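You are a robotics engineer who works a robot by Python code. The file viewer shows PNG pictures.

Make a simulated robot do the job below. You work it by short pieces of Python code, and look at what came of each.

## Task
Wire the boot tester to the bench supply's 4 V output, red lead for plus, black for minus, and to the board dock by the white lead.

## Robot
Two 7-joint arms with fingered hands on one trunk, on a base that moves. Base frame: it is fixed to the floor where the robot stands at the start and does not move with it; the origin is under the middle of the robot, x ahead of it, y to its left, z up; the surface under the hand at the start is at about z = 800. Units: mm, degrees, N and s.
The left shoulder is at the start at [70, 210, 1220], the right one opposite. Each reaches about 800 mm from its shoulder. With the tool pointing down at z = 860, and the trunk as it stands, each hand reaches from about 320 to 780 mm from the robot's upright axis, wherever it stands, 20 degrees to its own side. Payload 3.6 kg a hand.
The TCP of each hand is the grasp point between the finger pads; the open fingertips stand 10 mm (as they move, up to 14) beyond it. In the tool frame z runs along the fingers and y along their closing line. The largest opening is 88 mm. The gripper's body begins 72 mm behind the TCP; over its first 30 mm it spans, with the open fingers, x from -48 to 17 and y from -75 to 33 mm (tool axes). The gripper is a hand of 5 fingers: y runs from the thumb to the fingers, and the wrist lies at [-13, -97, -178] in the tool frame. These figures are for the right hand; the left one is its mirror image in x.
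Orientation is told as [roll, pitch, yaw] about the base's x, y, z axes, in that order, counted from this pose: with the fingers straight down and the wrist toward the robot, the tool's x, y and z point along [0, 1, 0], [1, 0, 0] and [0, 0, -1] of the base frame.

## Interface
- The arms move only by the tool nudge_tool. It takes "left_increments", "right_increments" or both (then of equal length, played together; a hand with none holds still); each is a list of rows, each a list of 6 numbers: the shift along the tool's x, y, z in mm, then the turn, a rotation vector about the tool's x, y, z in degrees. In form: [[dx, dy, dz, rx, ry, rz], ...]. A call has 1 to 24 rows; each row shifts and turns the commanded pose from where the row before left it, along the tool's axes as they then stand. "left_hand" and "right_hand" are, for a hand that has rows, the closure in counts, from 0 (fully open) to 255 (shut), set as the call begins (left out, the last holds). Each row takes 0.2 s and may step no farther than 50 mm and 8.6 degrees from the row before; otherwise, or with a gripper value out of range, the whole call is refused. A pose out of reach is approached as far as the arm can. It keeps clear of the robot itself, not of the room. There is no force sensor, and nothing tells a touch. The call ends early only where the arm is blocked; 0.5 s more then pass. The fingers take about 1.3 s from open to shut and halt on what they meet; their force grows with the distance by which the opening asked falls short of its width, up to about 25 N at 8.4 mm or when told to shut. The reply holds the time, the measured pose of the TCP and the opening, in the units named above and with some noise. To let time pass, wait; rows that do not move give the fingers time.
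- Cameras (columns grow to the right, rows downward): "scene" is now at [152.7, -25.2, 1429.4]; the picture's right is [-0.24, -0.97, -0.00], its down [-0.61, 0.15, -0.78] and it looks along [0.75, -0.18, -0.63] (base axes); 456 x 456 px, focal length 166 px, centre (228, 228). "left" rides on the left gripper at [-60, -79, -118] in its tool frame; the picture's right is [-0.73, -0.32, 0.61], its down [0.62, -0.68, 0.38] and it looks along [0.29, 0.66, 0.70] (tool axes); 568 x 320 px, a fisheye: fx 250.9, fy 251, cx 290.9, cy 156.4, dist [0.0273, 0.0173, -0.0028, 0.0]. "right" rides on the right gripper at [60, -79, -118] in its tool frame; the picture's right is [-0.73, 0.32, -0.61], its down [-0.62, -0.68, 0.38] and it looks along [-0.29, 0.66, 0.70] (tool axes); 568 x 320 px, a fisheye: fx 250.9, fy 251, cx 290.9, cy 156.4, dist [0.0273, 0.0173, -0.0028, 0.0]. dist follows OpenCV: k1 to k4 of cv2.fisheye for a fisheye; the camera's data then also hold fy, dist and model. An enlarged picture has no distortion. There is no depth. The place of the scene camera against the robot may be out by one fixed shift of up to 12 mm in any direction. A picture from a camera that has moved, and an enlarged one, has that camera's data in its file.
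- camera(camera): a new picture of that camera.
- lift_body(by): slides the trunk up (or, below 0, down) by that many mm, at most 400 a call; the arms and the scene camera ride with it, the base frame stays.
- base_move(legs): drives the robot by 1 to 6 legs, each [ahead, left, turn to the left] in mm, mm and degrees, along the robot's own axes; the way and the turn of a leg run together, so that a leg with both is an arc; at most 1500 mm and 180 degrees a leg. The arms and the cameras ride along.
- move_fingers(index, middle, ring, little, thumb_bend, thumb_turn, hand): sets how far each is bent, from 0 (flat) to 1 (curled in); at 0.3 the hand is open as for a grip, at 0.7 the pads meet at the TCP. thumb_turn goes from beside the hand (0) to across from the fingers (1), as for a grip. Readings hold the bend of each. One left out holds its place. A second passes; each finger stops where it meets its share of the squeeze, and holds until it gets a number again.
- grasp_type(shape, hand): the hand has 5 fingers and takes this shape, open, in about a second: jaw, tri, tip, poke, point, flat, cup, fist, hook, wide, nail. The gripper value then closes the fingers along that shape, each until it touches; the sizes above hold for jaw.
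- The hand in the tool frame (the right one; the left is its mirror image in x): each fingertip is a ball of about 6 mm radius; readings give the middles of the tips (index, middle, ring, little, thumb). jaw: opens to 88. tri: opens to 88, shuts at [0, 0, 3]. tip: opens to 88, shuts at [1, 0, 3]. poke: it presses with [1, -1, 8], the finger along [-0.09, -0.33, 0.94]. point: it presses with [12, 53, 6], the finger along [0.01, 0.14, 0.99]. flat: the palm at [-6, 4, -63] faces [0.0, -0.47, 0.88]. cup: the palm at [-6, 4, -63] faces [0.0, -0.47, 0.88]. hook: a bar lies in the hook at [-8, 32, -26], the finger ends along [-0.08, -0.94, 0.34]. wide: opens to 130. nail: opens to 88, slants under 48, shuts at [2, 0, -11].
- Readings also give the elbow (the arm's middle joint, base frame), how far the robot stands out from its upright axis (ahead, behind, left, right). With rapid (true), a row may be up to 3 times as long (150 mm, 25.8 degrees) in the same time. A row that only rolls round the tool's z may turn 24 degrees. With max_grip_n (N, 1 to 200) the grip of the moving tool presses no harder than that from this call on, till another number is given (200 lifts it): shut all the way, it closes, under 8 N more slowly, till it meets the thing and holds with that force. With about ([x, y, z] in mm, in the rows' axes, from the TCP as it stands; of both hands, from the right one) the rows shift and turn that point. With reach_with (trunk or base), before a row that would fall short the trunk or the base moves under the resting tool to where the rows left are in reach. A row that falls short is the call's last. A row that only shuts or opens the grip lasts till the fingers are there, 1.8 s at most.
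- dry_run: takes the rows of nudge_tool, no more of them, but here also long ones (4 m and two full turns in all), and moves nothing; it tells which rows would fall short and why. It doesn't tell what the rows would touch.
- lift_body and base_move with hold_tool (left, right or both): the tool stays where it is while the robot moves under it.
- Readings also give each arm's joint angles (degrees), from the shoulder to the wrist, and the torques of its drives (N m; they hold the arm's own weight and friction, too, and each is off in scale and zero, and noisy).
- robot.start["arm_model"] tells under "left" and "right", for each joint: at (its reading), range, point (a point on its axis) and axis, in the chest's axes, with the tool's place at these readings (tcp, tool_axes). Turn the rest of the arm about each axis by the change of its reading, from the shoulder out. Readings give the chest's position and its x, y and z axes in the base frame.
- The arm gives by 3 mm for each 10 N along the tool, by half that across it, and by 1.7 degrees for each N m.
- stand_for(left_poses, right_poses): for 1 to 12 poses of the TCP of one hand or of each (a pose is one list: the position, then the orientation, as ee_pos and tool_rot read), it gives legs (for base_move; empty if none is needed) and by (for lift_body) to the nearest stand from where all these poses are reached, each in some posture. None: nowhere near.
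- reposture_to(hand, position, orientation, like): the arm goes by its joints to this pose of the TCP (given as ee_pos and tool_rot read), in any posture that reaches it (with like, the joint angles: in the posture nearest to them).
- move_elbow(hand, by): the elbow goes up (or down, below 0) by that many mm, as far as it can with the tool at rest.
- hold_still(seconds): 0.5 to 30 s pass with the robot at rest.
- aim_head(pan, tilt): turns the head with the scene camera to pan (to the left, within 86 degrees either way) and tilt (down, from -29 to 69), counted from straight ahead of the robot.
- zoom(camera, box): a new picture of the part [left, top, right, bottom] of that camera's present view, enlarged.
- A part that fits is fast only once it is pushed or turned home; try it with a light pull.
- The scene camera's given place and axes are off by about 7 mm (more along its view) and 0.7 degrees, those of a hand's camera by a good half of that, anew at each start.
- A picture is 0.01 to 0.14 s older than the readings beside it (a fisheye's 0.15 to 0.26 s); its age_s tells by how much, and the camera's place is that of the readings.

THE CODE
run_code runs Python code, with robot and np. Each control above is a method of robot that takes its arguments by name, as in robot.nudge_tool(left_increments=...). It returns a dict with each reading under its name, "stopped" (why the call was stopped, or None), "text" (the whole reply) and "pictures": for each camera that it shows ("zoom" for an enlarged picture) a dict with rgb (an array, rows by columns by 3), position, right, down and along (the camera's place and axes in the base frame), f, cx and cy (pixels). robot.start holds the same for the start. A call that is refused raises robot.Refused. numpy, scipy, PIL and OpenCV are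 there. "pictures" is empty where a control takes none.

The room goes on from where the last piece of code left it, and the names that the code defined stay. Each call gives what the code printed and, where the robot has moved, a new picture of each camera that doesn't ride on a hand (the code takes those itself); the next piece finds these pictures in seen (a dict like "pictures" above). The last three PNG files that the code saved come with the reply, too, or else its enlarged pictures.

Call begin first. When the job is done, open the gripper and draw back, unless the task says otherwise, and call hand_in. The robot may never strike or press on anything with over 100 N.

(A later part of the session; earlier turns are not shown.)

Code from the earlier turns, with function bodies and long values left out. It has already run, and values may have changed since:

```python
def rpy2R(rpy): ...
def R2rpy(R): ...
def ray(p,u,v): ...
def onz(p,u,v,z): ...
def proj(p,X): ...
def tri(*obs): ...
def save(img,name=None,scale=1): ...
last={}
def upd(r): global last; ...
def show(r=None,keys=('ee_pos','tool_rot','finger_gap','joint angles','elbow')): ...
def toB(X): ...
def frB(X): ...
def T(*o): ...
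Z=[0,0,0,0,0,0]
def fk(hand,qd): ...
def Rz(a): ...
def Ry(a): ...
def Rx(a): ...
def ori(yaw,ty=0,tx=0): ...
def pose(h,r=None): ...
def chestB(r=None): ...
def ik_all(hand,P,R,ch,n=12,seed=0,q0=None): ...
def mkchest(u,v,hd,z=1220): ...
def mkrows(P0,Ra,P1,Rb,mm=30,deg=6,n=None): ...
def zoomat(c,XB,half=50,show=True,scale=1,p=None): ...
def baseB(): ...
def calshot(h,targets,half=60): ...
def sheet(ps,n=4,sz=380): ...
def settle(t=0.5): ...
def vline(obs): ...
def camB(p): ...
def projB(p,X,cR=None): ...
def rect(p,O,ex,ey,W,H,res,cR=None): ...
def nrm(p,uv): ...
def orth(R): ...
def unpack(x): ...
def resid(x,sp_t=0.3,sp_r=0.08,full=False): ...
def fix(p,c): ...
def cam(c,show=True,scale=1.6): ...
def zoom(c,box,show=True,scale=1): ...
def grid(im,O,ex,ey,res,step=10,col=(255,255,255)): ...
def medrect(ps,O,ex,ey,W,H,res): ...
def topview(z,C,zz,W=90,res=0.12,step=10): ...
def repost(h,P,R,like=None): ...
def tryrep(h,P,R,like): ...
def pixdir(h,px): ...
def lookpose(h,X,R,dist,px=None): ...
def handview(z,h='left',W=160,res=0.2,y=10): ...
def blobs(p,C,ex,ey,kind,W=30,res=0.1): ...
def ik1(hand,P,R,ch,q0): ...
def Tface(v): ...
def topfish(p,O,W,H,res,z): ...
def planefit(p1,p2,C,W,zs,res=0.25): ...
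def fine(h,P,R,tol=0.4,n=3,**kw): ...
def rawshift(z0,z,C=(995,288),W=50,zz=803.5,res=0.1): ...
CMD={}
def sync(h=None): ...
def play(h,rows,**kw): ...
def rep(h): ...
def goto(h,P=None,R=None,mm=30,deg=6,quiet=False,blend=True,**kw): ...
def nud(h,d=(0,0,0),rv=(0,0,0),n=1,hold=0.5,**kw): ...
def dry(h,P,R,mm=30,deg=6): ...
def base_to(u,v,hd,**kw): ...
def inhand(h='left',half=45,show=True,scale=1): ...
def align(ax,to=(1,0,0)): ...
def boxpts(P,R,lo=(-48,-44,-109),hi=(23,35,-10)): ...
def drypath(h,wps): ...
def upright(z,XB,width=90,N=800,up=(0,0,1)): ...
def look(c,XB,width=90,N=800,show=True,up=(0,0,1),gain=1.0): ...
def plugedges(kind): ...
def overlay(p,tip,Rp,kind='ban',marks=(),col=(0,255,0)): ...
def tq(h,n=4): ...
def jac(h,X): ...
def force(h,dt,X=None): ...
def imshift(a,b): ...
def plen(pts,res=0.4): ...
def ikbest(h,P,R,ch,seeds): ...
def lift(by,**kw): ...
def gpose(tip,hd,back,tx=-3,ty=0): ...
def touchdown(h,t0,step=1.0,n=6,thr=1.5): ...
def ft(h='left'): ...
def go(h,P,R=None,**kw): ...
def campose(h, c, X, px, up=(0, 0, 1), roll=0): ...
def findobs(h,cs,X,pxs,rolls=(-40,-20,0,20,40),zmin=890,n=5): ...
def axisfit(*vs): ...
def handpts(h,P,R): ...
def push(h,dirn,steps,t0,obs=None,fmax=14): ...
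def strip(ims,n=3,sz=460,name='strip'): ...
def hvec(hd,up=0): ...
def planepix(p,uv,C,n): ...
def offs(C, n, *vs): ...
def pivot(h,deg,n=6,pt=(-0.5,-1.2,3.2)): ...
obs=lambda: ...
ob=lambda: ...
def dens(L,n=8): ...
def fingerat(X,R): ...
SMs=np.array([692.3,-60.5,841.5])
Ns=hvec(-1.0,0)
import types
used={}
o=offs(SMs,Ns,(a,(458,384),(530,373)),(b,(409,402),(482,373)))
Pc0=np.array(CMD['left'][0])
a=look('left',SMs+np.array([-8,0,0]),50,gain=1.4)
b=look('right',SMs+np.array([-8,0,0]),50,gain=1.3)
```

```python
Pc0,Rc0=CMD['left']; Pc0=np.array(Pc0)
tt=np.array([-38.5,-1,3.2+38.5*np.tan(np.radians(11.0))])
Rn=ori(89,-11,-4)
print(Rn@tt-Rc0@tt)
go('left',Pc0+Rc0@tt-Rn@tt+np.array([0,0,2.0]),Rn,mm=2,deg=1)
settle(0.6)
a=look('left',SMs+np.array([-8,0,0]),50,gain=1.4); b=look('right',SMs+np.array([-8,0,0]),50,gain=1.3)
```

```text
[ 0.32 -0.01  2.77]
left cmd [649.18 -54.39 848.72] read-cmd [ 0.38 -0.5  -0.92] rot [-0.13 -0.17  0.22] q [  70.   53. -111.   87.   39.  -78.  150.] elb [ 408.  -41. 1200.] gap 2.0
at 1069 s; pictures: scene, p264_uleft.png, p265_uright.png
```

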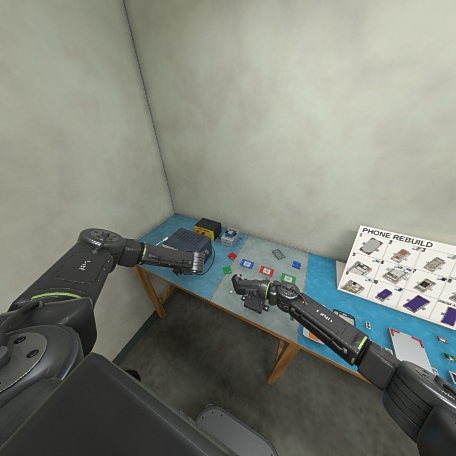

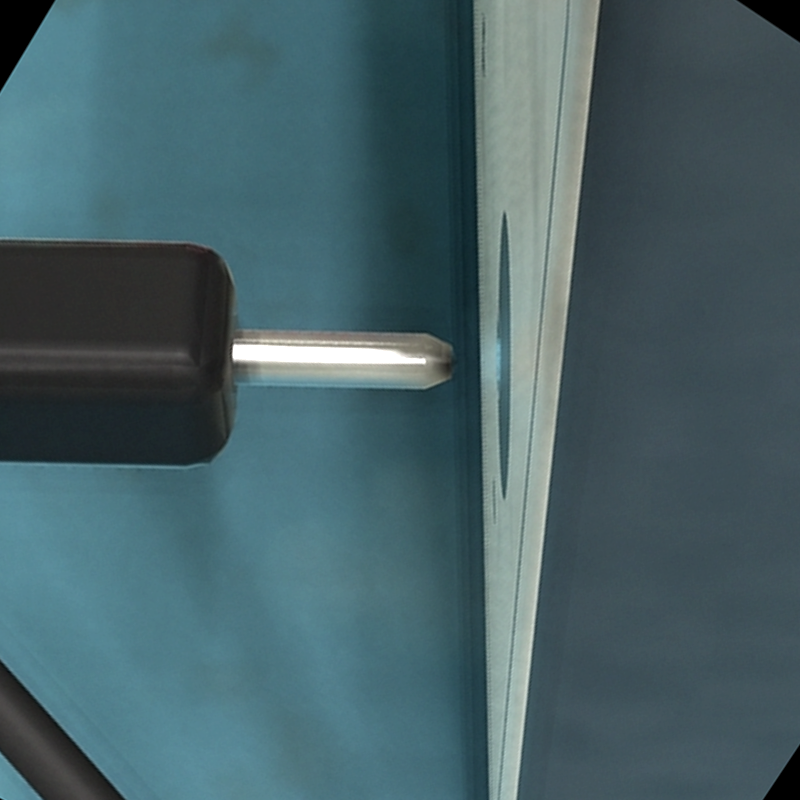

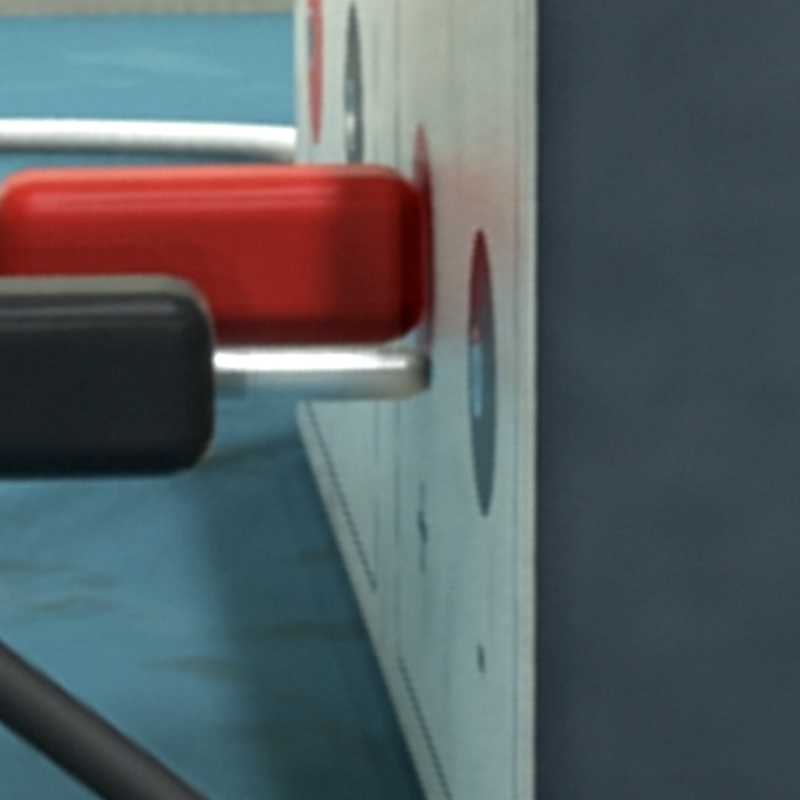

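```python
o=offs(SMs,Ns,(a,(455,362),(504,355)),(b,(432,372),(482,373)))
nud('left',(0,-o[1],-o[2]))
t0=tq('left')
ob=lambda: look('right',SMs+np.array([-14,0,2]),70,gain=1.3,show=False)
d=hvec(-1.0,0)
ims=push('left',d,[2.5,2,2,2,2,2],t0,ob,fmax=8)
strip(ims,n=3,sz=420)
```

```text
tip - socket [-3.17 -0.63  0.26] res [-0.06 -0.01  0.06  0.  ]
cmd [651.68 -53.81 848.46] read-cmd [ 1.09  1.18 -1.96] F [ 0.17 -0.06  0.02] ([[-1.5, 7.2, 4.8], [7.3, -1.3, -49.1], [-0.3, -10.8, 3.0]], 2.0)
cmd [653.68 -53.84 848.46] read-cmd [ 0.43 -0.1  -0.66] F [ 0.12 -0.21  0.16] ([[-1.4, 8.2, 3.9], [7.3, -1.3, -49.1], [-0.3, -10.8, 3.0]], 2.0)
cmd [655.68 -53.87 848.46] read-cmd [-0.06  0.18  0.14] F [ 2.16 -0.18 -0.56] ([[-1.4, 8.2, 3.9], [7.3, -1.3, -49.1], [0.8, -11.0, 3.1]], 2.0)
cmd [657.68 -53.91 848.46] read-cmd [ 0.59 -0.29 -0.86] F [ 3.25 -1.07  0.57] ([[-1.4, 8.2, 3.9], [7.3, -1.3, -49.1], [0.8, -10.2, 2.5]], 1.6)
cmd [659.68 -53.94 848.46] read-cmd [ 0.79  0.14 -1.06] F [ 2.89 -0.78  0.14] ([[-1.4, 8.2, 3.9], [7.3, -1.3, -49.1], [0.8, -10.2, 2.5]], 1.6)
cmd [661.68 -53.98 848.46] read-cmd [-0.67  0.16 -0.46] F [ 5.18 -0.95  0.86] ([[-1.4, 8.2, 3.9], [7.3, -1.3, -49.1], [0.8, -11.1, 2.6]], 1.6)
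at 1081 s; pictures: scene, p266_strip.png
```

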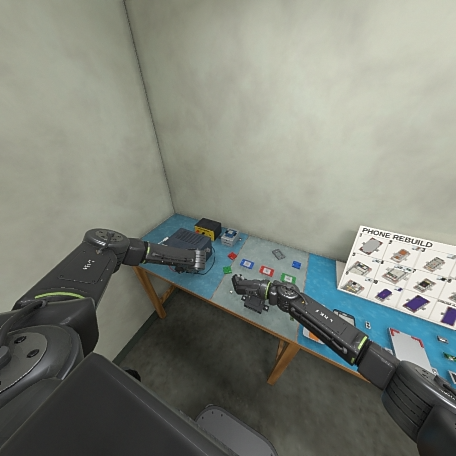

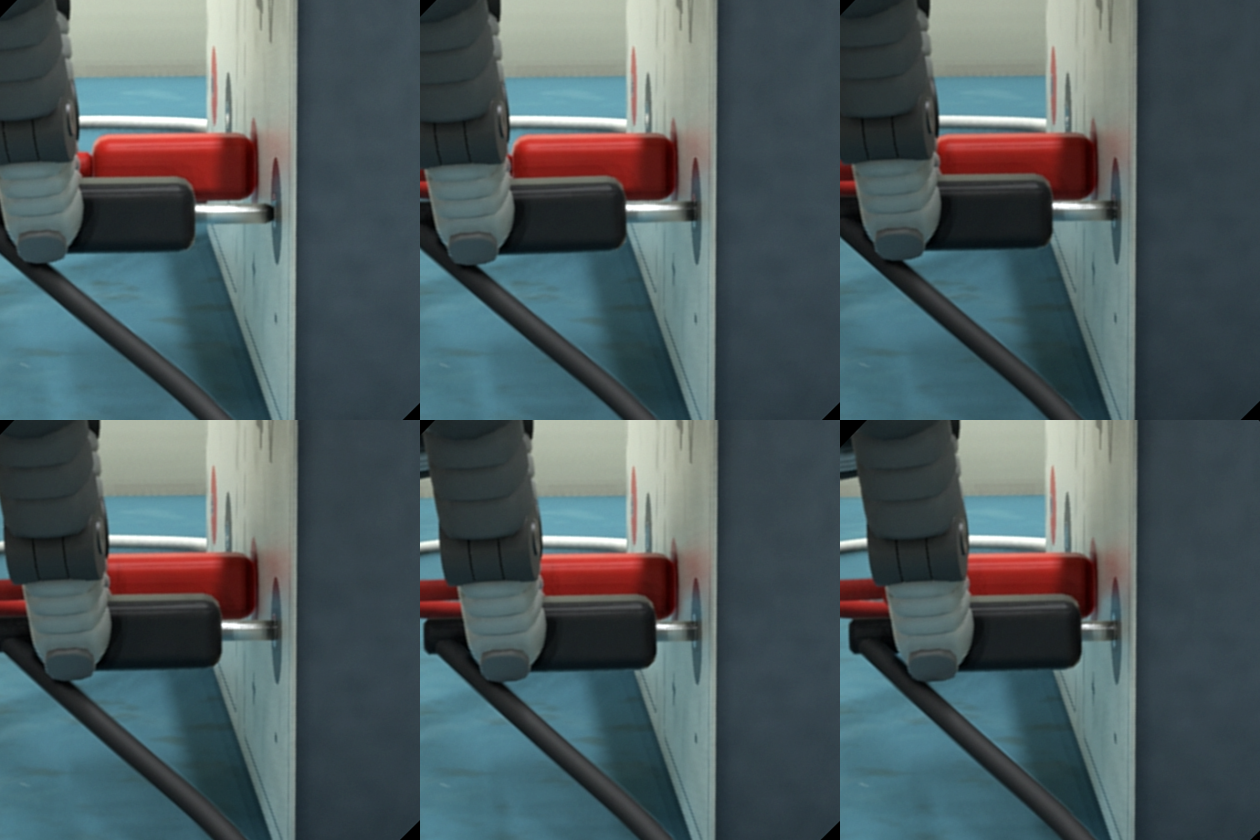

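```python
ims=push('left',d,[1.5]*6,t0,ob,fmax=13.5)
strip(ims,n=3,sz=420)
```

```text
cmd [663.18 -54.01 848.46] read-cmd [-1.02 -0.02 -1.16] F [ 6.38 -0.75  0.63] ([[-1.4, 8.2, 3.9], [7.3, -1.3, -49.1], [0.8, -10.5, 2.8]], 1.6)
cmd [664.68 -54.03 848.46] read-cmd [-2.92 -0.36 -0.56] F [ 8.97 -0.39 -0.63] ([[-1.4, 8.2, 3.9], [7.3, -1.3, -49.1], [0.8, -10.8, 3.2]], 1.6)
cmd [666.18 -54.06 848.46] read-cmd [-2.06 -0.95 -1.06] F [10.75  0.07  0.54] ([[-1.4, 8.2, 3.9], [7.3, -1.3, -49.1], [0.8, -10.8, 3.2]], 1.6)
cmd [667.68 -54.08 848.46] read-cmd [-3.28  0.89 -0.36] F [13.08  0.96 -0.26] ([[-1.4, 8.2, 3.9], [7.3, -1.3, -49.1], [1.4, -9.3, 3.3]], 0.7)
cmd [669.18 -54.11 848.46] read-cmd [-1.08  0.17  0.14] F [10.51  1.66 -1.42] ([[-1.4, 8.2, 3.9], [7.3, -1.3, -49.1], [0.9, -10.6, 3.0]], 0.8)
cmd [670.68 -54.14 848.46] read-cmd [-2.2   0.33  0.34] F [12.95  1.52 -0.46] ([[-0.7, 7.5, 4.7], [7.3, -1.3, -49.1], [0.9, -10.6, 3.0]], 0.8)
at 1090 s; pictures: scene, p267_strip.png
```

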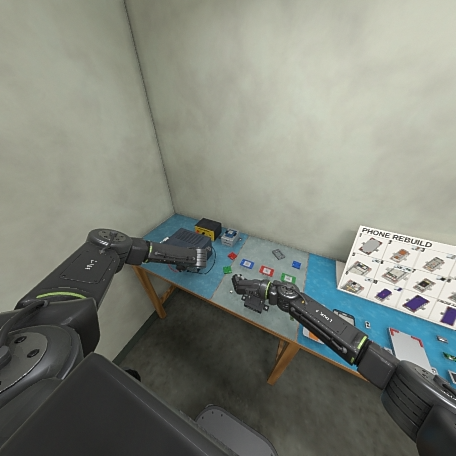

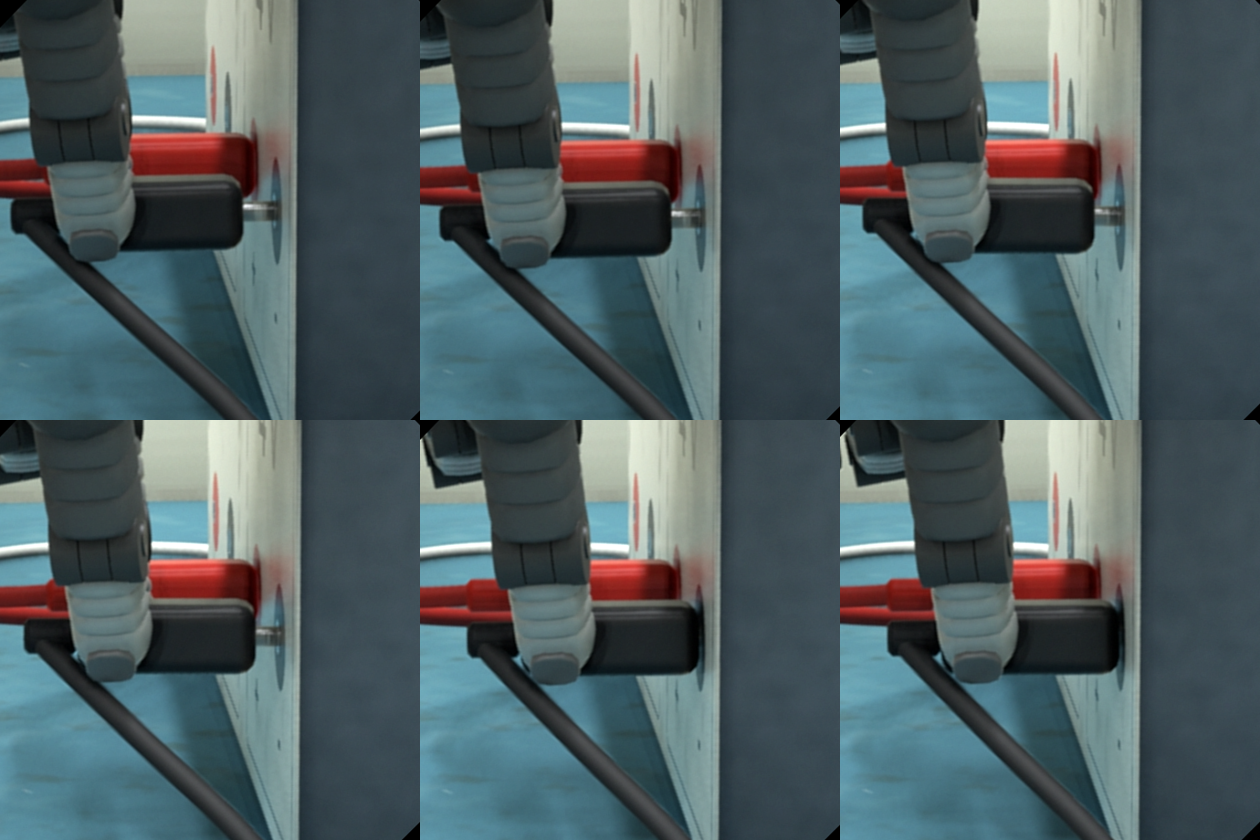

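```python
ims=push('left',-d,[4,2,1.2,1.0],t0,ob,fmax=14)
strip(ims,n=2,sz=480)
```

```text
cmd [666.68 -54.07 848.46] read-cmd [-0.17 -0.47  0.24] F [5.77 0.76 0.74] ([[-0.7, 7.5, 4.7], [7.3, -1.3, -49.1], [-1.1, -10.6, 2.6]], 0.8)
cmd [664.68 -54.03 848.46] read-cmd [ 1.71 -1.62 -1.06] F [3.31 0.61 0.29] ([[-0.7, 7.5, 4.7], [7.3, -1.3, -49.1], [-1.1, -10.6, 2.6]], 0.8)
cmd [663.48 -54.01 848.46] read-cmd [ 1.9   1.08 -0.86] F [-3.    1.82  0.07] ([[-0.7, 7.5, 4.7], [7.3, -1.3, -49.1], [-1.1, -10.6, 2.6]], 0.8)
cmd [662.48 -53.99 848.46] read-cmd [ 2.52  0.92 -0.96] F [-4.47  1.5  -0.56] ([[-0.7, 7.5, 4.7], [7.3, -1.3, -49.1], [-1.1, -10.6, 2.6]], 0.8)
at 1097 s; pictures: scene, p268_strip.png
```

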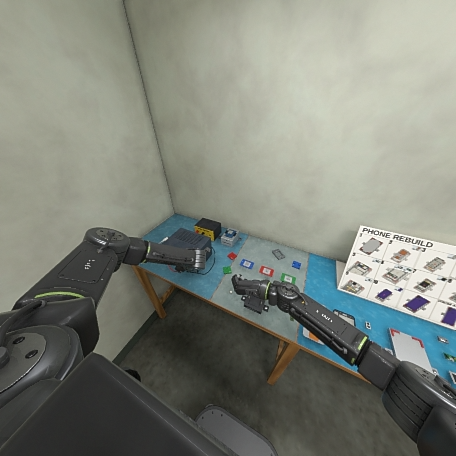

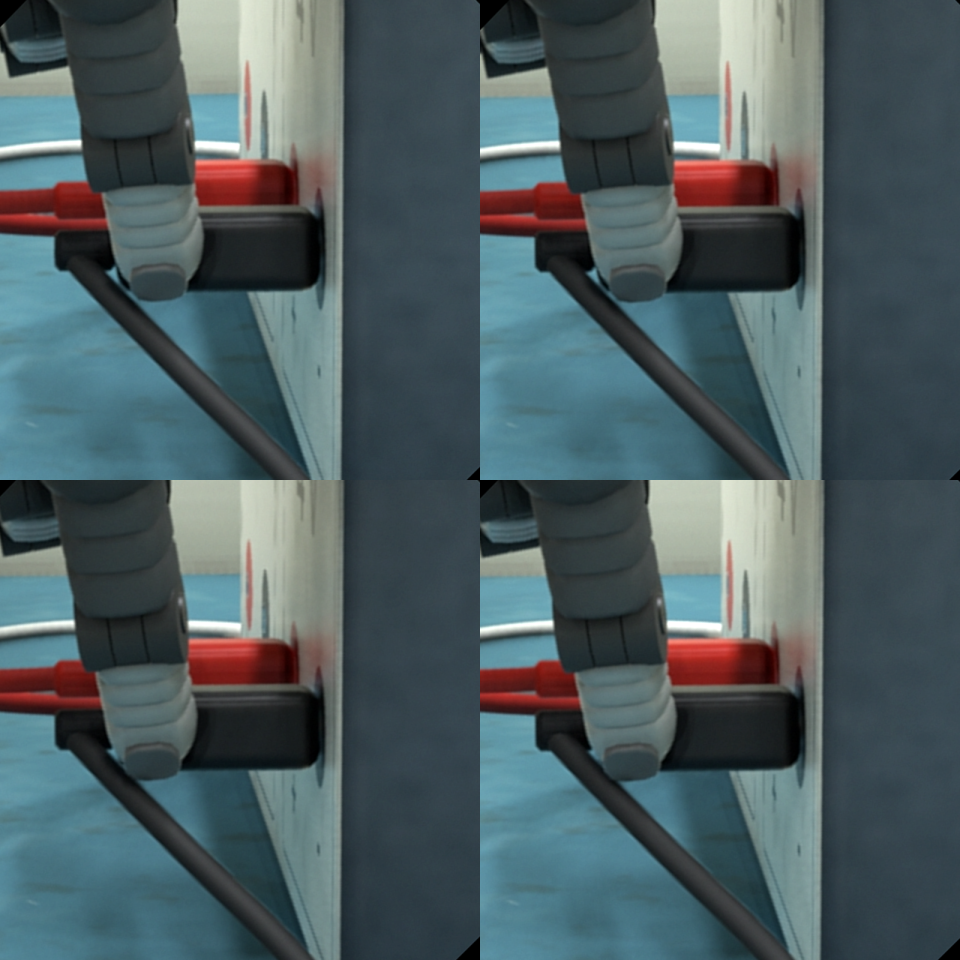

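```python
push('left',d,[3,3],t0,None,fmax=14)
push('left',-d,[3.3],t0,None,fmax=14)
play('left',[Z]*4,left_hand=188)
settle(0.6); print(ft())
Pc0,Rc0=CMD['left']
go('left',np.array([652,-56,880.]),Rc0,mm=8)
Pr,Rr=pose('right')
go('right',Pr+np.array([0,-70,20]),Rr,mm=25)
go('left',np.array([640,-20,990.]),ori(60,-8,-8),mm=20)
settle(0.6)
b=look('right',SMs+np.array([-15,0,-5]),110,gain=1.3)
z=zoomat('scene',np.array([760,0,830.]),60)
pl=cam('left'); save(pl['rgb'],'l',2)
```

```text
cmd [665.48 -54.05 848.46] read-cmd [ 0.65  1.39 -1.86] F [-0.98  1.52 -1.01] ([[-1.1, 6.2, 4.1], [7.3, -1.3, -49.1], [-0.4, -12.5, 3.3]], 1.3)
cmd [668.48 -54.1  848.46] read-cmd [-2.77 -0.31 -0.86] F [ 3.13  1.31 -1.12] ([[-1.1, 7.1, 4.0], [7.3, -1.3, -49.1], [1.0, -10.6, 2.6]], 1.3)
cmd [665.18 -54.04 848.46] read-cmd [ 0.92  0.31 -1.46] F [-2.64 -0.02 -0.1 ] ([[-1.1, 7.1, 4.0], [7.3, -1.3, -49.1], [-0.1, -12.1, 2.3]], 1.7)
([[-0.3, 17.8, 3.3], [7.0, -3.6, -39.7], [0.1, -18.6, 1.3]], 25.8)
left cmd [652. -56. 880.] read-cmd [-0.1  -0.58  0.  ] rot [-0.13 -0.27  0.32] q [  73.   56. -110.   92.   40.  -81.  148.] elb [ 402.  -32. 1212.] gap 25.8
right cmd [ 655.22 -372.17  981.2 ] read-cmd [1.57 0.98 1.5 ] rot [ 0.  0. -0.] q [ 50.  26. -80.  85. -34.  27. -11.] elb [ 453. -800. 1102.] gap 0.2
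left cmd [640. -20. 990.] read-cmd [ 0.44 -0.51  0.2 ] rot [ 0.11  0.03 -0.11] q [  86.   77. -110.  111.   32.  -73.  116.] elb [ 313.   21. 1266.] gap 25.8
at 1110 s; pictures: scene, p270_zscene.png, p271_left.png, p272_l.png
```

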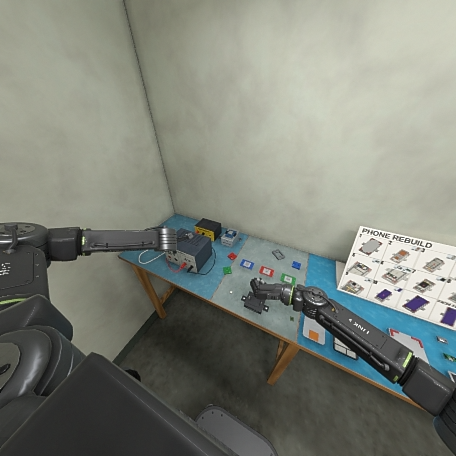

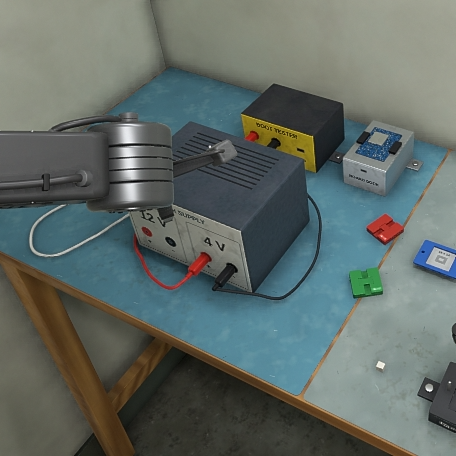

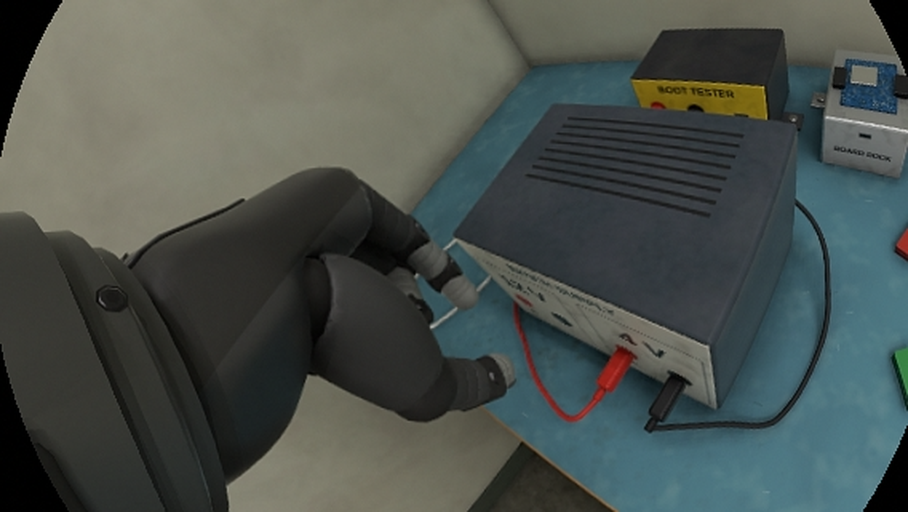

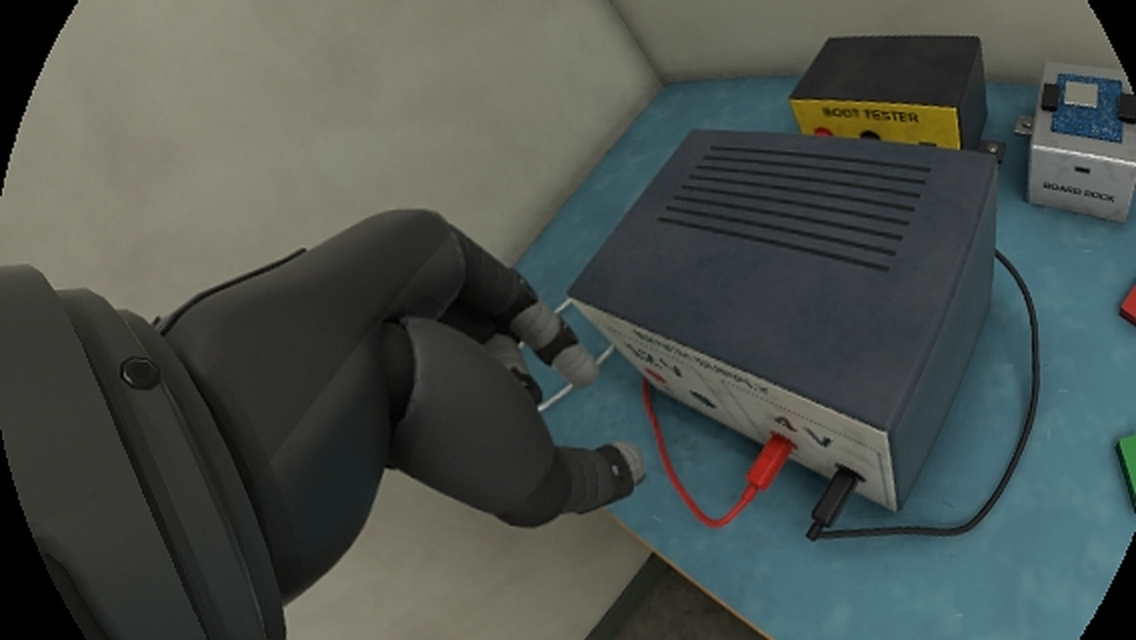

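```python
Pr,Rr=pose('right')
go('right',np.array([620,-450,1080.]),Rr,mm=30)
go('left',np.array([690,0,1000.]),ori(70,-5,-6),mm=25)
base_to(235,-275,0); sync('left'); sync('right'); rep('left'); rep('right')
go('left',np.array([790,240,930.]),ori(75,-3,-4),mm=20)
settle(0.6)
pl=cam('left'); save(pl['rgb'],'l',2)
a=look('left',np.array([810,195,806.]),170,gain=1.0,up=(1,0,0))
```

```text
right cmd [ 620. -450. 1080.] read-cmd [ 0.62 -0.06 -0.5 ] rot [-0.08  0.06 -0.02] q [ 60.  46. -82. 110. -34.  23.   1.] elb [ 430. -893. 1168.] gap 0.2
left cmd [ 690.   -0. 1000.] read-cmd [ 1.   -0.11 -1.1 ] rot [-0.12  0.18 -0.21] q [  87.   67. -106.   94.   43.  -77.  112.] elb [ 365.    0. 1265.] gap 25.8
base (array([ 239.17, -276.77]), 0.1999999999999993) L [778.96 208.07 999.2 ] R [ 708.35 -241.84 1080.1 ] [567.0, 267.0, 549.0, 478.0]
left cmd [778.96 208.07 999.2 ] read-cmd [0. 0. 0.] rot [0. 0. 0.] q [  87.   67. -106.   94.   43.  -77.  112.] elb [ 451.  210. 1262.] gap 25.8
right cmd [ 708.35 -241.84 1080.1 ] read-cmd [0. 0. 0.] rot [0. 0. 0.] q [ 60.  46. -82. 110. -34.  24.   1.] elb [ 519. -683. 1166.] gap 0.2
left cmd [790. 240. 930.] read-cmd [-0.1  -0.93  1.2 ] rot [-0.14 -0.16 -0.22] q [  78.   60. -106.   76.   46.  -69.  112.] elb [ 482.  188. 1234.] gap 25.8
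at 1117 s; pictures: scene, p273_left.png, p274_l.png, p275_uleft.png
```

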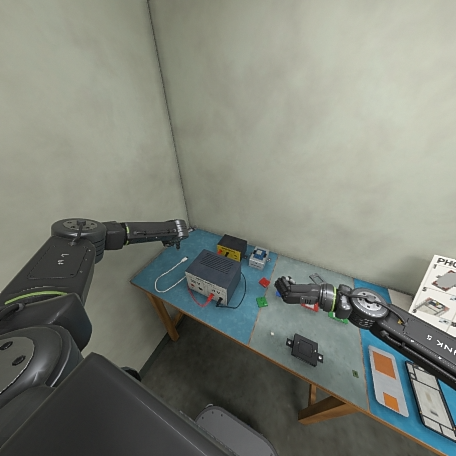

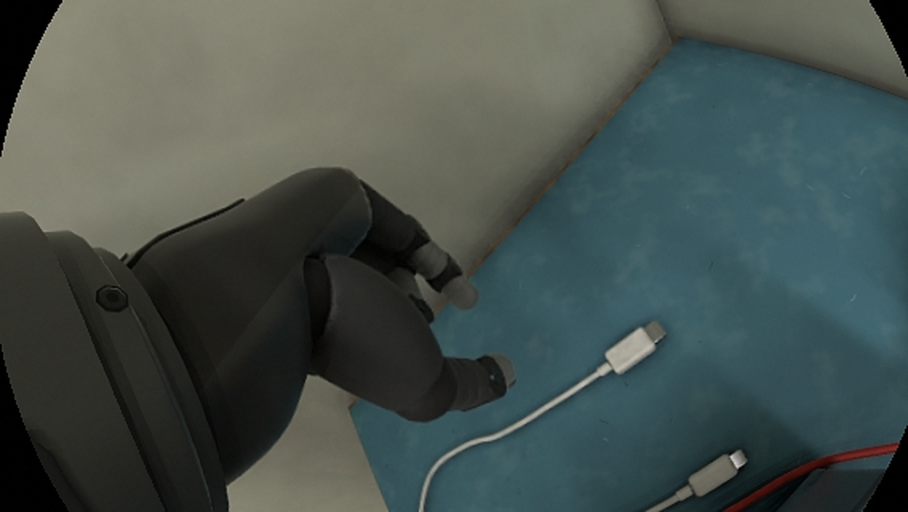

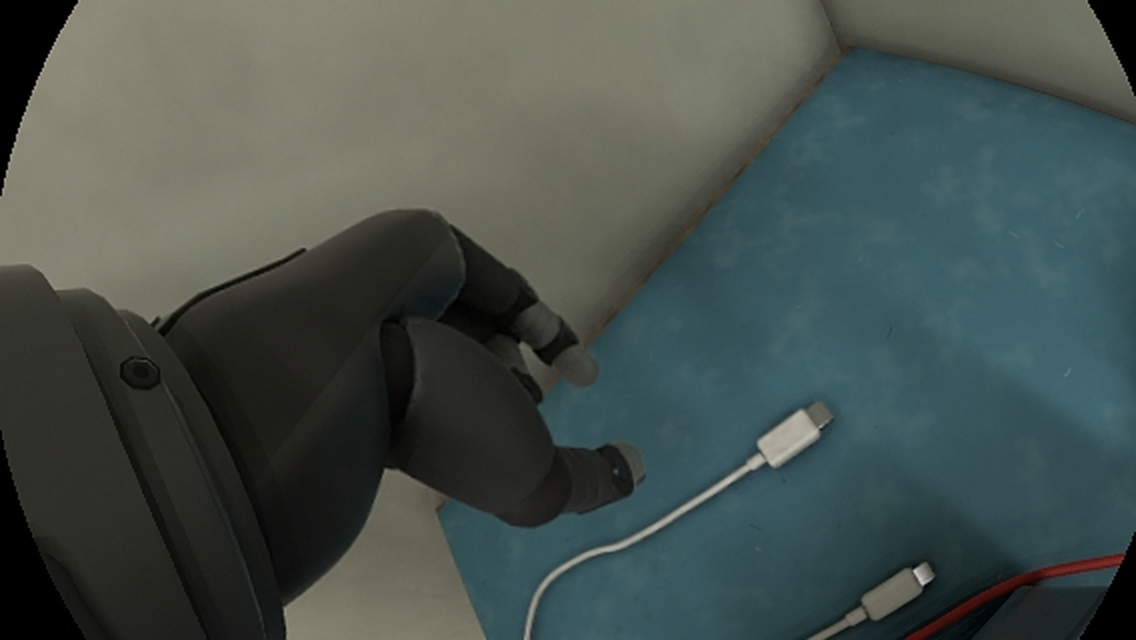

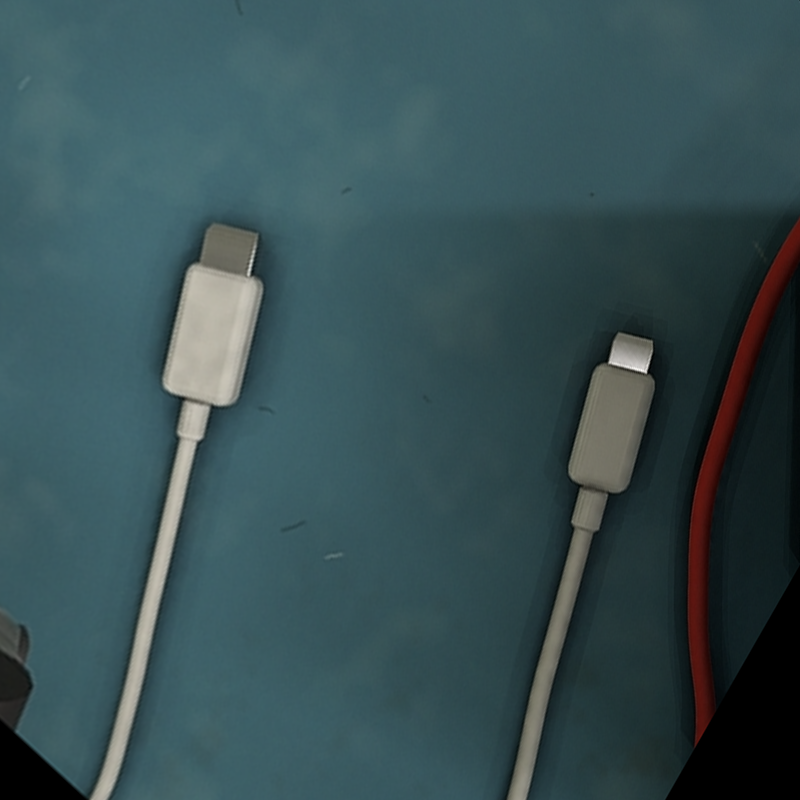

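```python
def onplane(p,u,v,z):
    dd=np.array(p['along'])+np.array(p['right'])*(u-p['cx'])/p['f']+np.array(p['down'])*(v-p['cy'])/p['f']
    o=np.array(p['position']); return o+dd*(z-o[2])/dd[2]
print('C top',onplane(a,612,428,809),'C tip',onplane(a,636,335,806),'C root',onplane(a,586,529,805))
print('A top',onplane(a,209,334,810),'A tip',onplane(a,234,227,807),'A root',onplane(a,190,439,806))
upd(robot.grasp_type(shape='poke',hand='left'))
print(last['left_fingertips'])
ftip=np.array(last['left_fingertips'][0])
R_=ori(0,-25,-12)
w=[(fingerat((800,200,930),R_),R_),(fingerat((806,152,850),R_),R_),(fingerat((806,152,814),R_),R_),(fingerat((850,203,814),R_),R_),(fingerat((897,205,814),R_),R_)]
print(drypath('left',w))
print({k:np.round(v).tolist() for k,v in handpts('left',*w[2]).items()})
print(ik1('left',w[2][0],R_,chestB(),np.array(last['left_joint angles'])))
```

```text
C top [ 806.51 -140.81  809.  ] C tip [ 822.51 -151.69  806.  ] C root [ 788.5  -128.43  805.  ]
A top [854.73 -67.17 810.  ] A tip [874.88 -79.73 807.  ] A root [835.26 -53.27 806.  ]
[[-1.7, 4.6, 2.9], [7.1, -3.1, -38.6], [20.4, -6.3, -43.0], [33.4, -7.5, -44.9], [-9.1, 1.9, -31.3]]
('left hand would fall short: row 16, 17, 18 (row 16: the arm is stretched; short by 28.0 mm and 0.0 degrees; the last pose is in reach with the trunk moved by -150.0 mm; with reach_with the robot looks for a place from which the rows are in reach)', 18)
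{'ringPIP': [806.0, 195.0, 824.0], 'litPIP': [802.0, 209.0, 828.0], 'litMCP': [801.0, 228.0, 862.0], 'idxDIP': [824.0, 146.0, 832.0], 'idxPIP': [830.0, 154.0, 852.0], 'idxMCP': [806.0, 167.0, 887.0], 'thbase': [743.0, 158.0, 873.0], 'cam': [699.0, 142.0, 930.0]}
(array([ 44.06,  54.93, -83.05,  49.91,   1.97,  21.64, 102.89]), np.float64(0.0008298186738338263), 47.90533087851295, array([ 448.22,  174.2 , 1139.15]))
at 1118 s; pictures: scene
```

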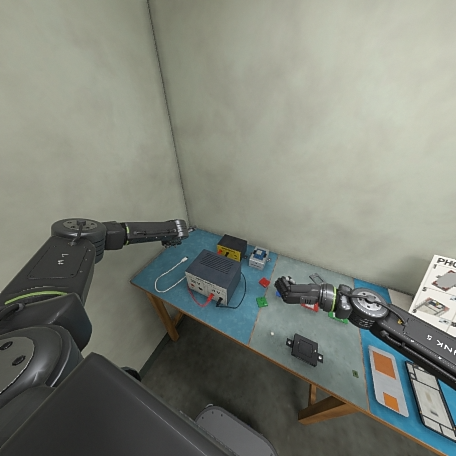

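```python
def onplane(p,u,v,z):
    dd=np.array(p['along'])+np.array(p['right'])*(u-p['cx'])/p['f']+np.array(p['down'])*(v-p['cy'])/p['f']
    o=np.array(p['position']); return toB(o+dd*(z-o[2])/dd[2])
print('C top',onplane(a,612,428,809),'C tip',onplane(a,636,335,806),'C root',onplane(a,586,529,805))
print('A top',onplane(a,209,334,810),'A tip',onplane(a,234,227,807),'A root',onplane(a,190,439,806))
base_to(305,-290,0,hold_tool='left'); sync('left'); sync('right')
lift(-50,hold_tool='left'); sync('left'); sync('right'); rep('left'); rep('right')
print(drypath('left',w))
```

```text
C top [804.75 150.55 809.  ] C tip [823.55 145.96 806.  ] C root [783.54 155.84 805.  ]
A top [824.13 236.42 810.  ] A tip [847.4  231.71 807.  ] A root [801.02 242.62 806.  ]
base (array([ 305.81, -282.81]), 0.3999999999999986) L [787.97 240.8  930.7 ] R [ 774.62 -253.47 1079.  ] [527.0, 267.0, 560.0, 478.0]
chest [ 307.98 -285.2  1232.6 ] L [788.03 240.93 931.  ] R [ 772.6  -255.19 1029.5 ]
left cmd [788.03 240.93 931.  ] read-cmd [0. 0. 0.] rot [0. 0. 0.] q [  84.   75. -106.   97.   43.  -76.  112.] elb [ 475.  214. 1218.] gap 0.0
right cmd [ 772.6  -255.19 1029.5 ] read-cmd [0. 0. 0.] rot [0. 0. 0.] q [ 60.  46. -82. 110. -34.  24.   0.] elb [ 580. -699. 1119.] gap 0.2
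('every row is in reach', 18)
at 1123 s; pictures: scene
```

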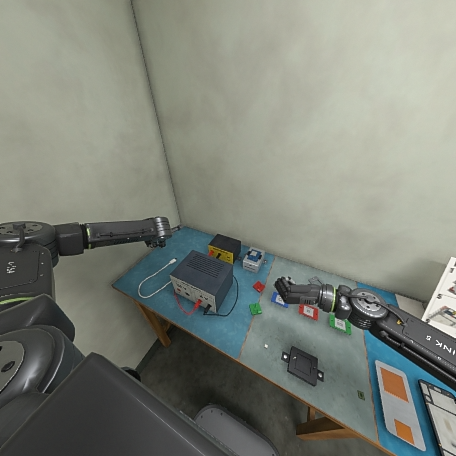

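```python
go('left',fingerat((800,200,930),R_),R_,mm=20)
go('left',fingerat((808,152,860),R_),R_,mm=12)
go('left',fingerat((808,150.5,825),R_),R_,mm=8)
settle(0.5)
a=look('left',np.array([805,152,810.]),90,gain=1.4)
P,R=pose('left'); print(P+R@np.array(last['left_fingertips'][0]))
```

```text
left cmd [794.9  202.34 930.99] read-cmd [ 0.14 -0.42 -1.39] rot [-0.21  0.04 -0.07] q [  71.   87. -102.   83.  160.  -22.  -50.] elb [ 410.  230. 1213.] gap 0.0
left cmd [802.9  154.34 860.99] read-cmd [-0.39 -0.66 -1.69] rot [-0.31  0.03 -0.09] q [ 37.  79. -73.  83. 165. -13. -59.] elb [ 430.  222. 1168.] gap 0.0
left cmd [802.9  152.84 825.99] read-cmd [0.47 0.52 0.61] rot [ 0.2  -0.12 -0.1 ] q [ 26.  74. -61.  78. 162. -14. -60.] elb [ 436.  211. 1136.] gap 0.0
[805.16 149.83 824.78]
at 1130 s; pictures: scene, p276_uleft.png
```

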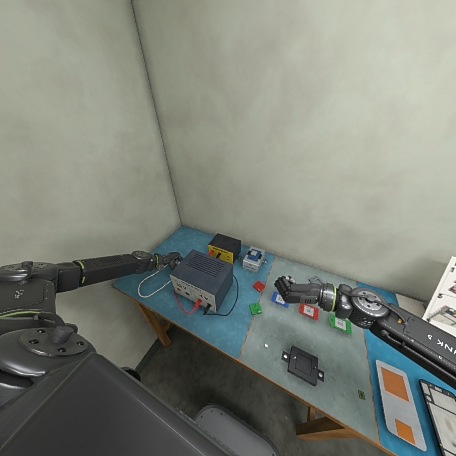

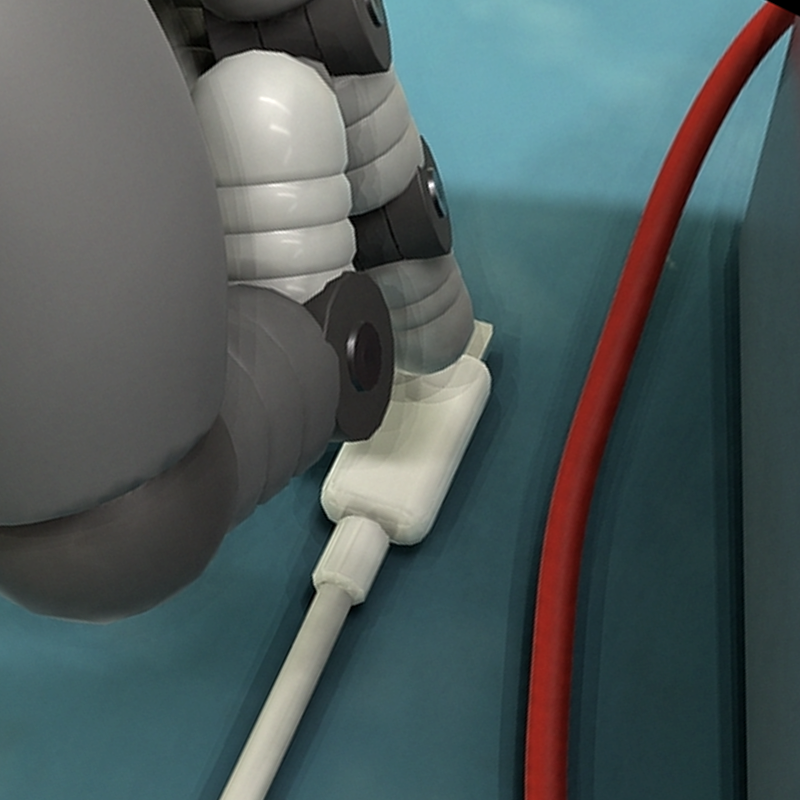

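```python
go('left',np.array([804.5,152.8,819.]),R_,mm=3)
settle(0.5)
t0=tq('left')
touchdown('left',t0,1.0,7,thr=2.2)
Pc0=np.array(CMD['left'][0])
go('left',Pc0+np.array([15,22,0]),R_,mm=3)
settle(0.5)
print(force('left',tq('left')-t0))
P,R=pose('left')
a=look('left',P+np.array([0,0,-8]),110,gain=1.4)
```

```text
left cmd [804.5 152.8 819. ] read-cmd [-0.24  0.46  0.2 ] rot [ 0.2  -0.12  0.  ] q [ 22.  71. -56.  76. 156. -15. -57.] elb [ 433.  207. 1124.] gap 0.0
cmd z 818.0 read 819.1 F [ 0.07  0.15 -0.07] [[-2.4, 1.1, 3.3], [7.2, -2.5, -38.8], [-5.3, -3.2, -34.7]]
cmd z 817.0 read 816.7 F [ 0.11  0.21 -0.06] [[-2.4, 1.1, 3.3], [7.2, -2.5, -38.8], [-5.3, -3.2, -34.7]]
cmd z 816.0 read 816.7 F [ 0.62 -0.12 -0.15] [[-2.4, 1.1, 3.3], [7.2, -2.5, -38.8], [-5.3, -3.2, -34.7]]
cmd z 815.0 read 816.8 F [ 1.09 -0.12 -0.89] [[-2.4, 1.1, 3.3], [7.2, -2.5, -38.8], [-5.3, -3.2, -34.7]]
cmd z 814.0 read 813.9 F [ 0.15  0.14 -0.81] [[-1.9, -1.1, 0.8], [7.2, -2.5, -38.8], [-5.3, -3.2, -34.7]]
cmd z 813.0 read 813.7 F [ 1.95 -0.21 -2.98] [[-1.6, -1.0, 1.4], [7.2, -2.5, -38.8], [-5.3, -4.3, -34.4]]
left cmd [819.5 174.8 813. ] read-cmd [0.15 0.12 0.5 ] rot [ 0.1  -0.13 -0.12] q [ 19.  65. -43.  67. 140. -23. -48.] elb [ 439.  198. 1098.] gap 0.0
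[ 1.38 -0.36 -0.19]
at 1148 s; pictures: scene, p277_uleft.png
```

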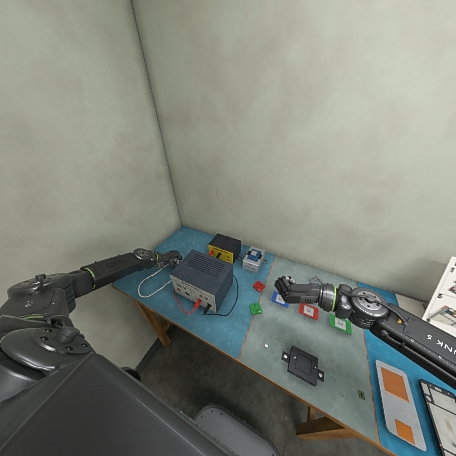

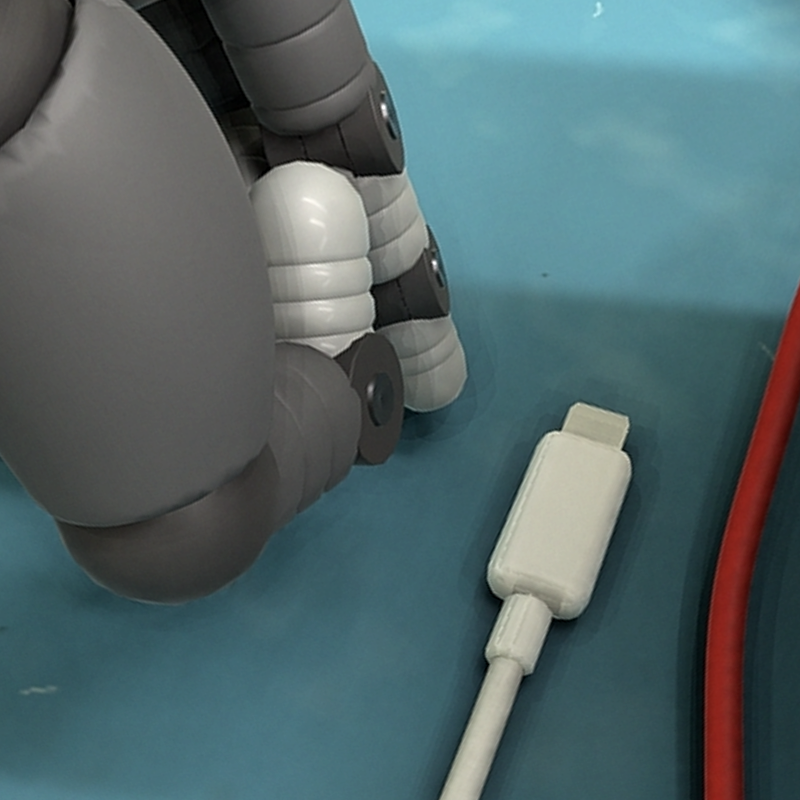

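```python
go('left',fingerat((810,215,920),R_),R_,mm=15)
upd(robot.grasp_type(shape='tip',hand='left'))
play('left',[Z]*4,left_hand=174)
print(drypath('left',[(np.array([810,237,900.]),ori(77,-5,-2.5)),(np.array([820,237,812.]),ori(77,-5,-2.5))]))
go('left',np.array([805,240,900.]),ori(40,-10,-5),mm=15)
go('left',np.array([810,240,865.]),ori(77,-5,-2.5),mm=15)
settle(0.6); print(ft())
a=look('left',np.array([826,236,808.]),70,gain=1.2,up=(1,0,0))
```

```text
left cmd [804.9  217.34 920.99] read-cmd [ 1.01 -0.25  0.31] rot [ 0.29 -0.11 -0.08] q [ 17.  82. -40.  77. 142. -27. -39.] elb [ 415.  226. 1177.] gap 0.0
('every row is in reach', 13)
left cmd [805. 240. 900.] read-cmd [-1.51 -1.3   0.9 ] rot [-0.2  -0.01  0.02] q [ 29.  82. -52.  95.  38. -41.  82.] elb [ 424.  226. 1178.] gap 26.4
left cmd [810. 240. 865.] read-cmd [-0.82 -0.24 -0.6 ] rot [-0.14  0.24  0.09] q [ 38.  65. -54.  85.  30. -77. 105.] elb [ 479.  194. 1122.] gap 26.4
([[0.1, 18.9, 3.5], [7.3, -3.2, -39.7], [0.3, -20.2, 2.5]], 26.4)
at 1157 s; pictures: scene, p278_uleft.png
```

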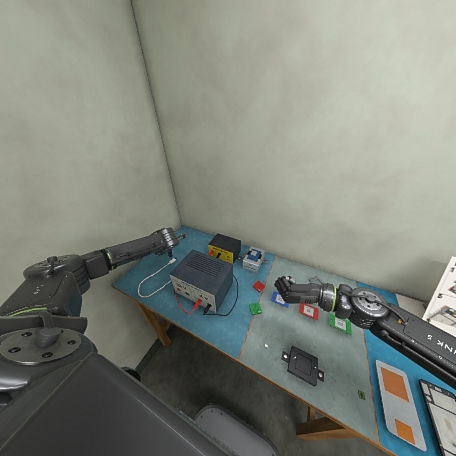

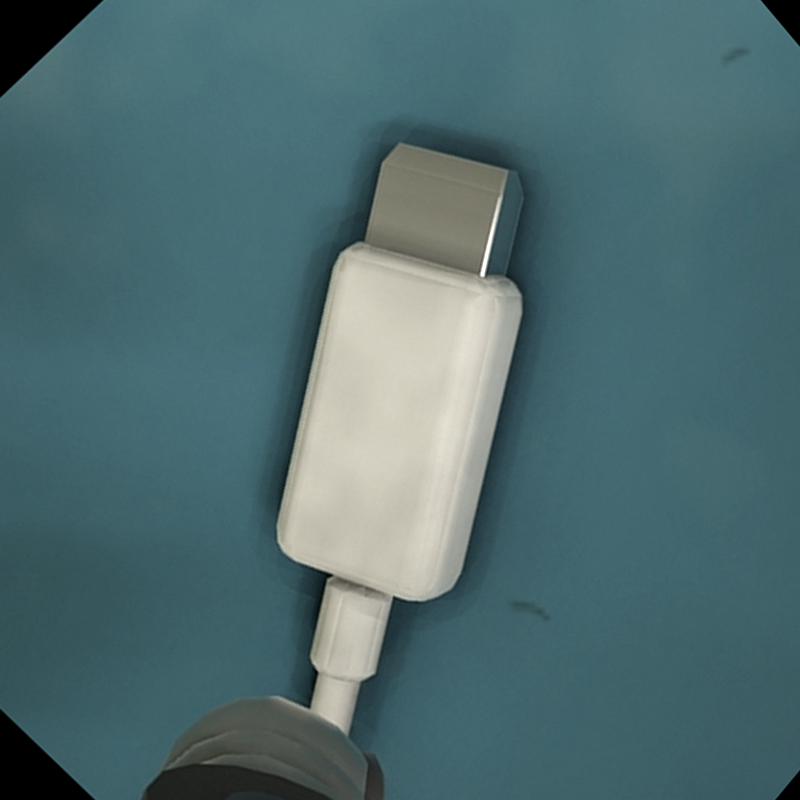

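```python
fl,fr,rl,rr_=[onplane(a,*q,805.8) for q in [(335,265),(523,300),(277,535),(458,585)]]
print(fl,fr,rl,rr_, np.linalg.norm(fl-fr), np.linalg.norm(rl-rr_))
axv=(fl+fr-rl-rr_); axv/=np.linalg.norm(axv); hd=np.degrees(np.arctan2(axv[1],axv[0])); print(hd)
tipA=onplane(a,458,158,805.8); cen=(fl+fr+rl+rr_)/4; print(tipA,cen,(tipA-cen)@axv)
pin=cen-4.0*axv
Rg=ori(hd+90,-5,-2.5); off=Rg@np.array([-0.5,-0.7,3.2])
Pg=np.array([pin[0]-off[0],pin[1]-off[1],812.]); print(Pg)
go('left',Pg+np.array([0,0,25]),Rg,mm=10)
go('left',Pg+np.array([0,0,4]),Rg,mm=5)
settle(0.5)
t0=tq('left')
touchdown('left',t0,1.0,7,thr=2.0)
P,R=pose('left'); rep('left')
a=look('left',P+np.array([6,0,-4]),70,gain=1.3)
```

```text
[837.8  243.62 805.8 ] [834.78 225.27 805.8 ] [813.16 249.69 805.8 ] [809.72 231.4  805.8 ] 18.602665434274567 18.61165136215455
-13.796829335998618
[847.08 231.46 805.8 ] [823.87 237.5  805.8 ] 23.97823241221881
[819.36 239.18 812.  ]
left cmd [819.36 239.18 837.  ] read-cmd [ 1.03 -0.56  0.  ] rot [-0.01 -0.09  0.07] q [ 37.  60. -54.  79.  27. -73. 104.] elb [ 489.  181. 1105.] gap 26.4
left cmd [819.36 239.18 816.  ] read-cmd [-0.57  0.01  0.3 ] rot [ 0.06 -0.22  0.17] q [ 36.  58. -55.  76.  26. -71. 105.] elb [ 493.  176. 1095.] gap 26.4
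cmd z 815.0 read 815.5 F [-0.41 -0.17  0.51] [[0.1, 18.9, 3.5], [7.3, -3.2, -39.7], [0.3, -20.2, 2.5]]
cmd z 814.0 read 815.3 F [ 0.08  0.35 -0.26] [[0.1, 18.9, 3.5], [7.3, -3.2, -39.7], [0.3, -20.2, 2.5]]
cmd z 813.0 read 814.3 F [-0.31 -0.24  0.06] [[0.1, 18.9, 3.5], [7.3, -3.2, -39.7], [0.3, -20.2, 2.5]]
cmd z 812.0 read 811.9 F [-0.05  0.13 -0.29] [[0.1, 18.9, 3.5], [7.3, -3.2, -39.7], [0.3, -20.2, 2.5]]
cmd z 811.0 read 812.6 F [-0.05  0.04 -0.4 ] [[0.1, 18.9, 3.5], [7.3, -3.2, -39.7], [0.3, -20.2, 2.5]]
cmd z 810.0 read 811.7 F [-1.03 -1.1   0.43] [[0.1, 18.9, 3.5], [7.3, -3.2, -39.7], [-0.2, -20.7, 3.0]]
cmd z 809.0 read 811.6 F [-0.6  -0.18 -2.69] [[0.1, 18.9, 3.5], [7.3, -3.2, -39.7], [-0.2, -20.7, 3.0]]
left cmd [819.36 239.18 809.  ] read-cmd [-0.75 -0.37  2.6 ] rot [ 0.06 -0.22  0.17] q [ 36.  58. -55.  74.  25. -70. 105.] elb [ 492.  171. 1093.] gap 26.3
at 1172 s; pictures: scene, p279_uleft.png
```

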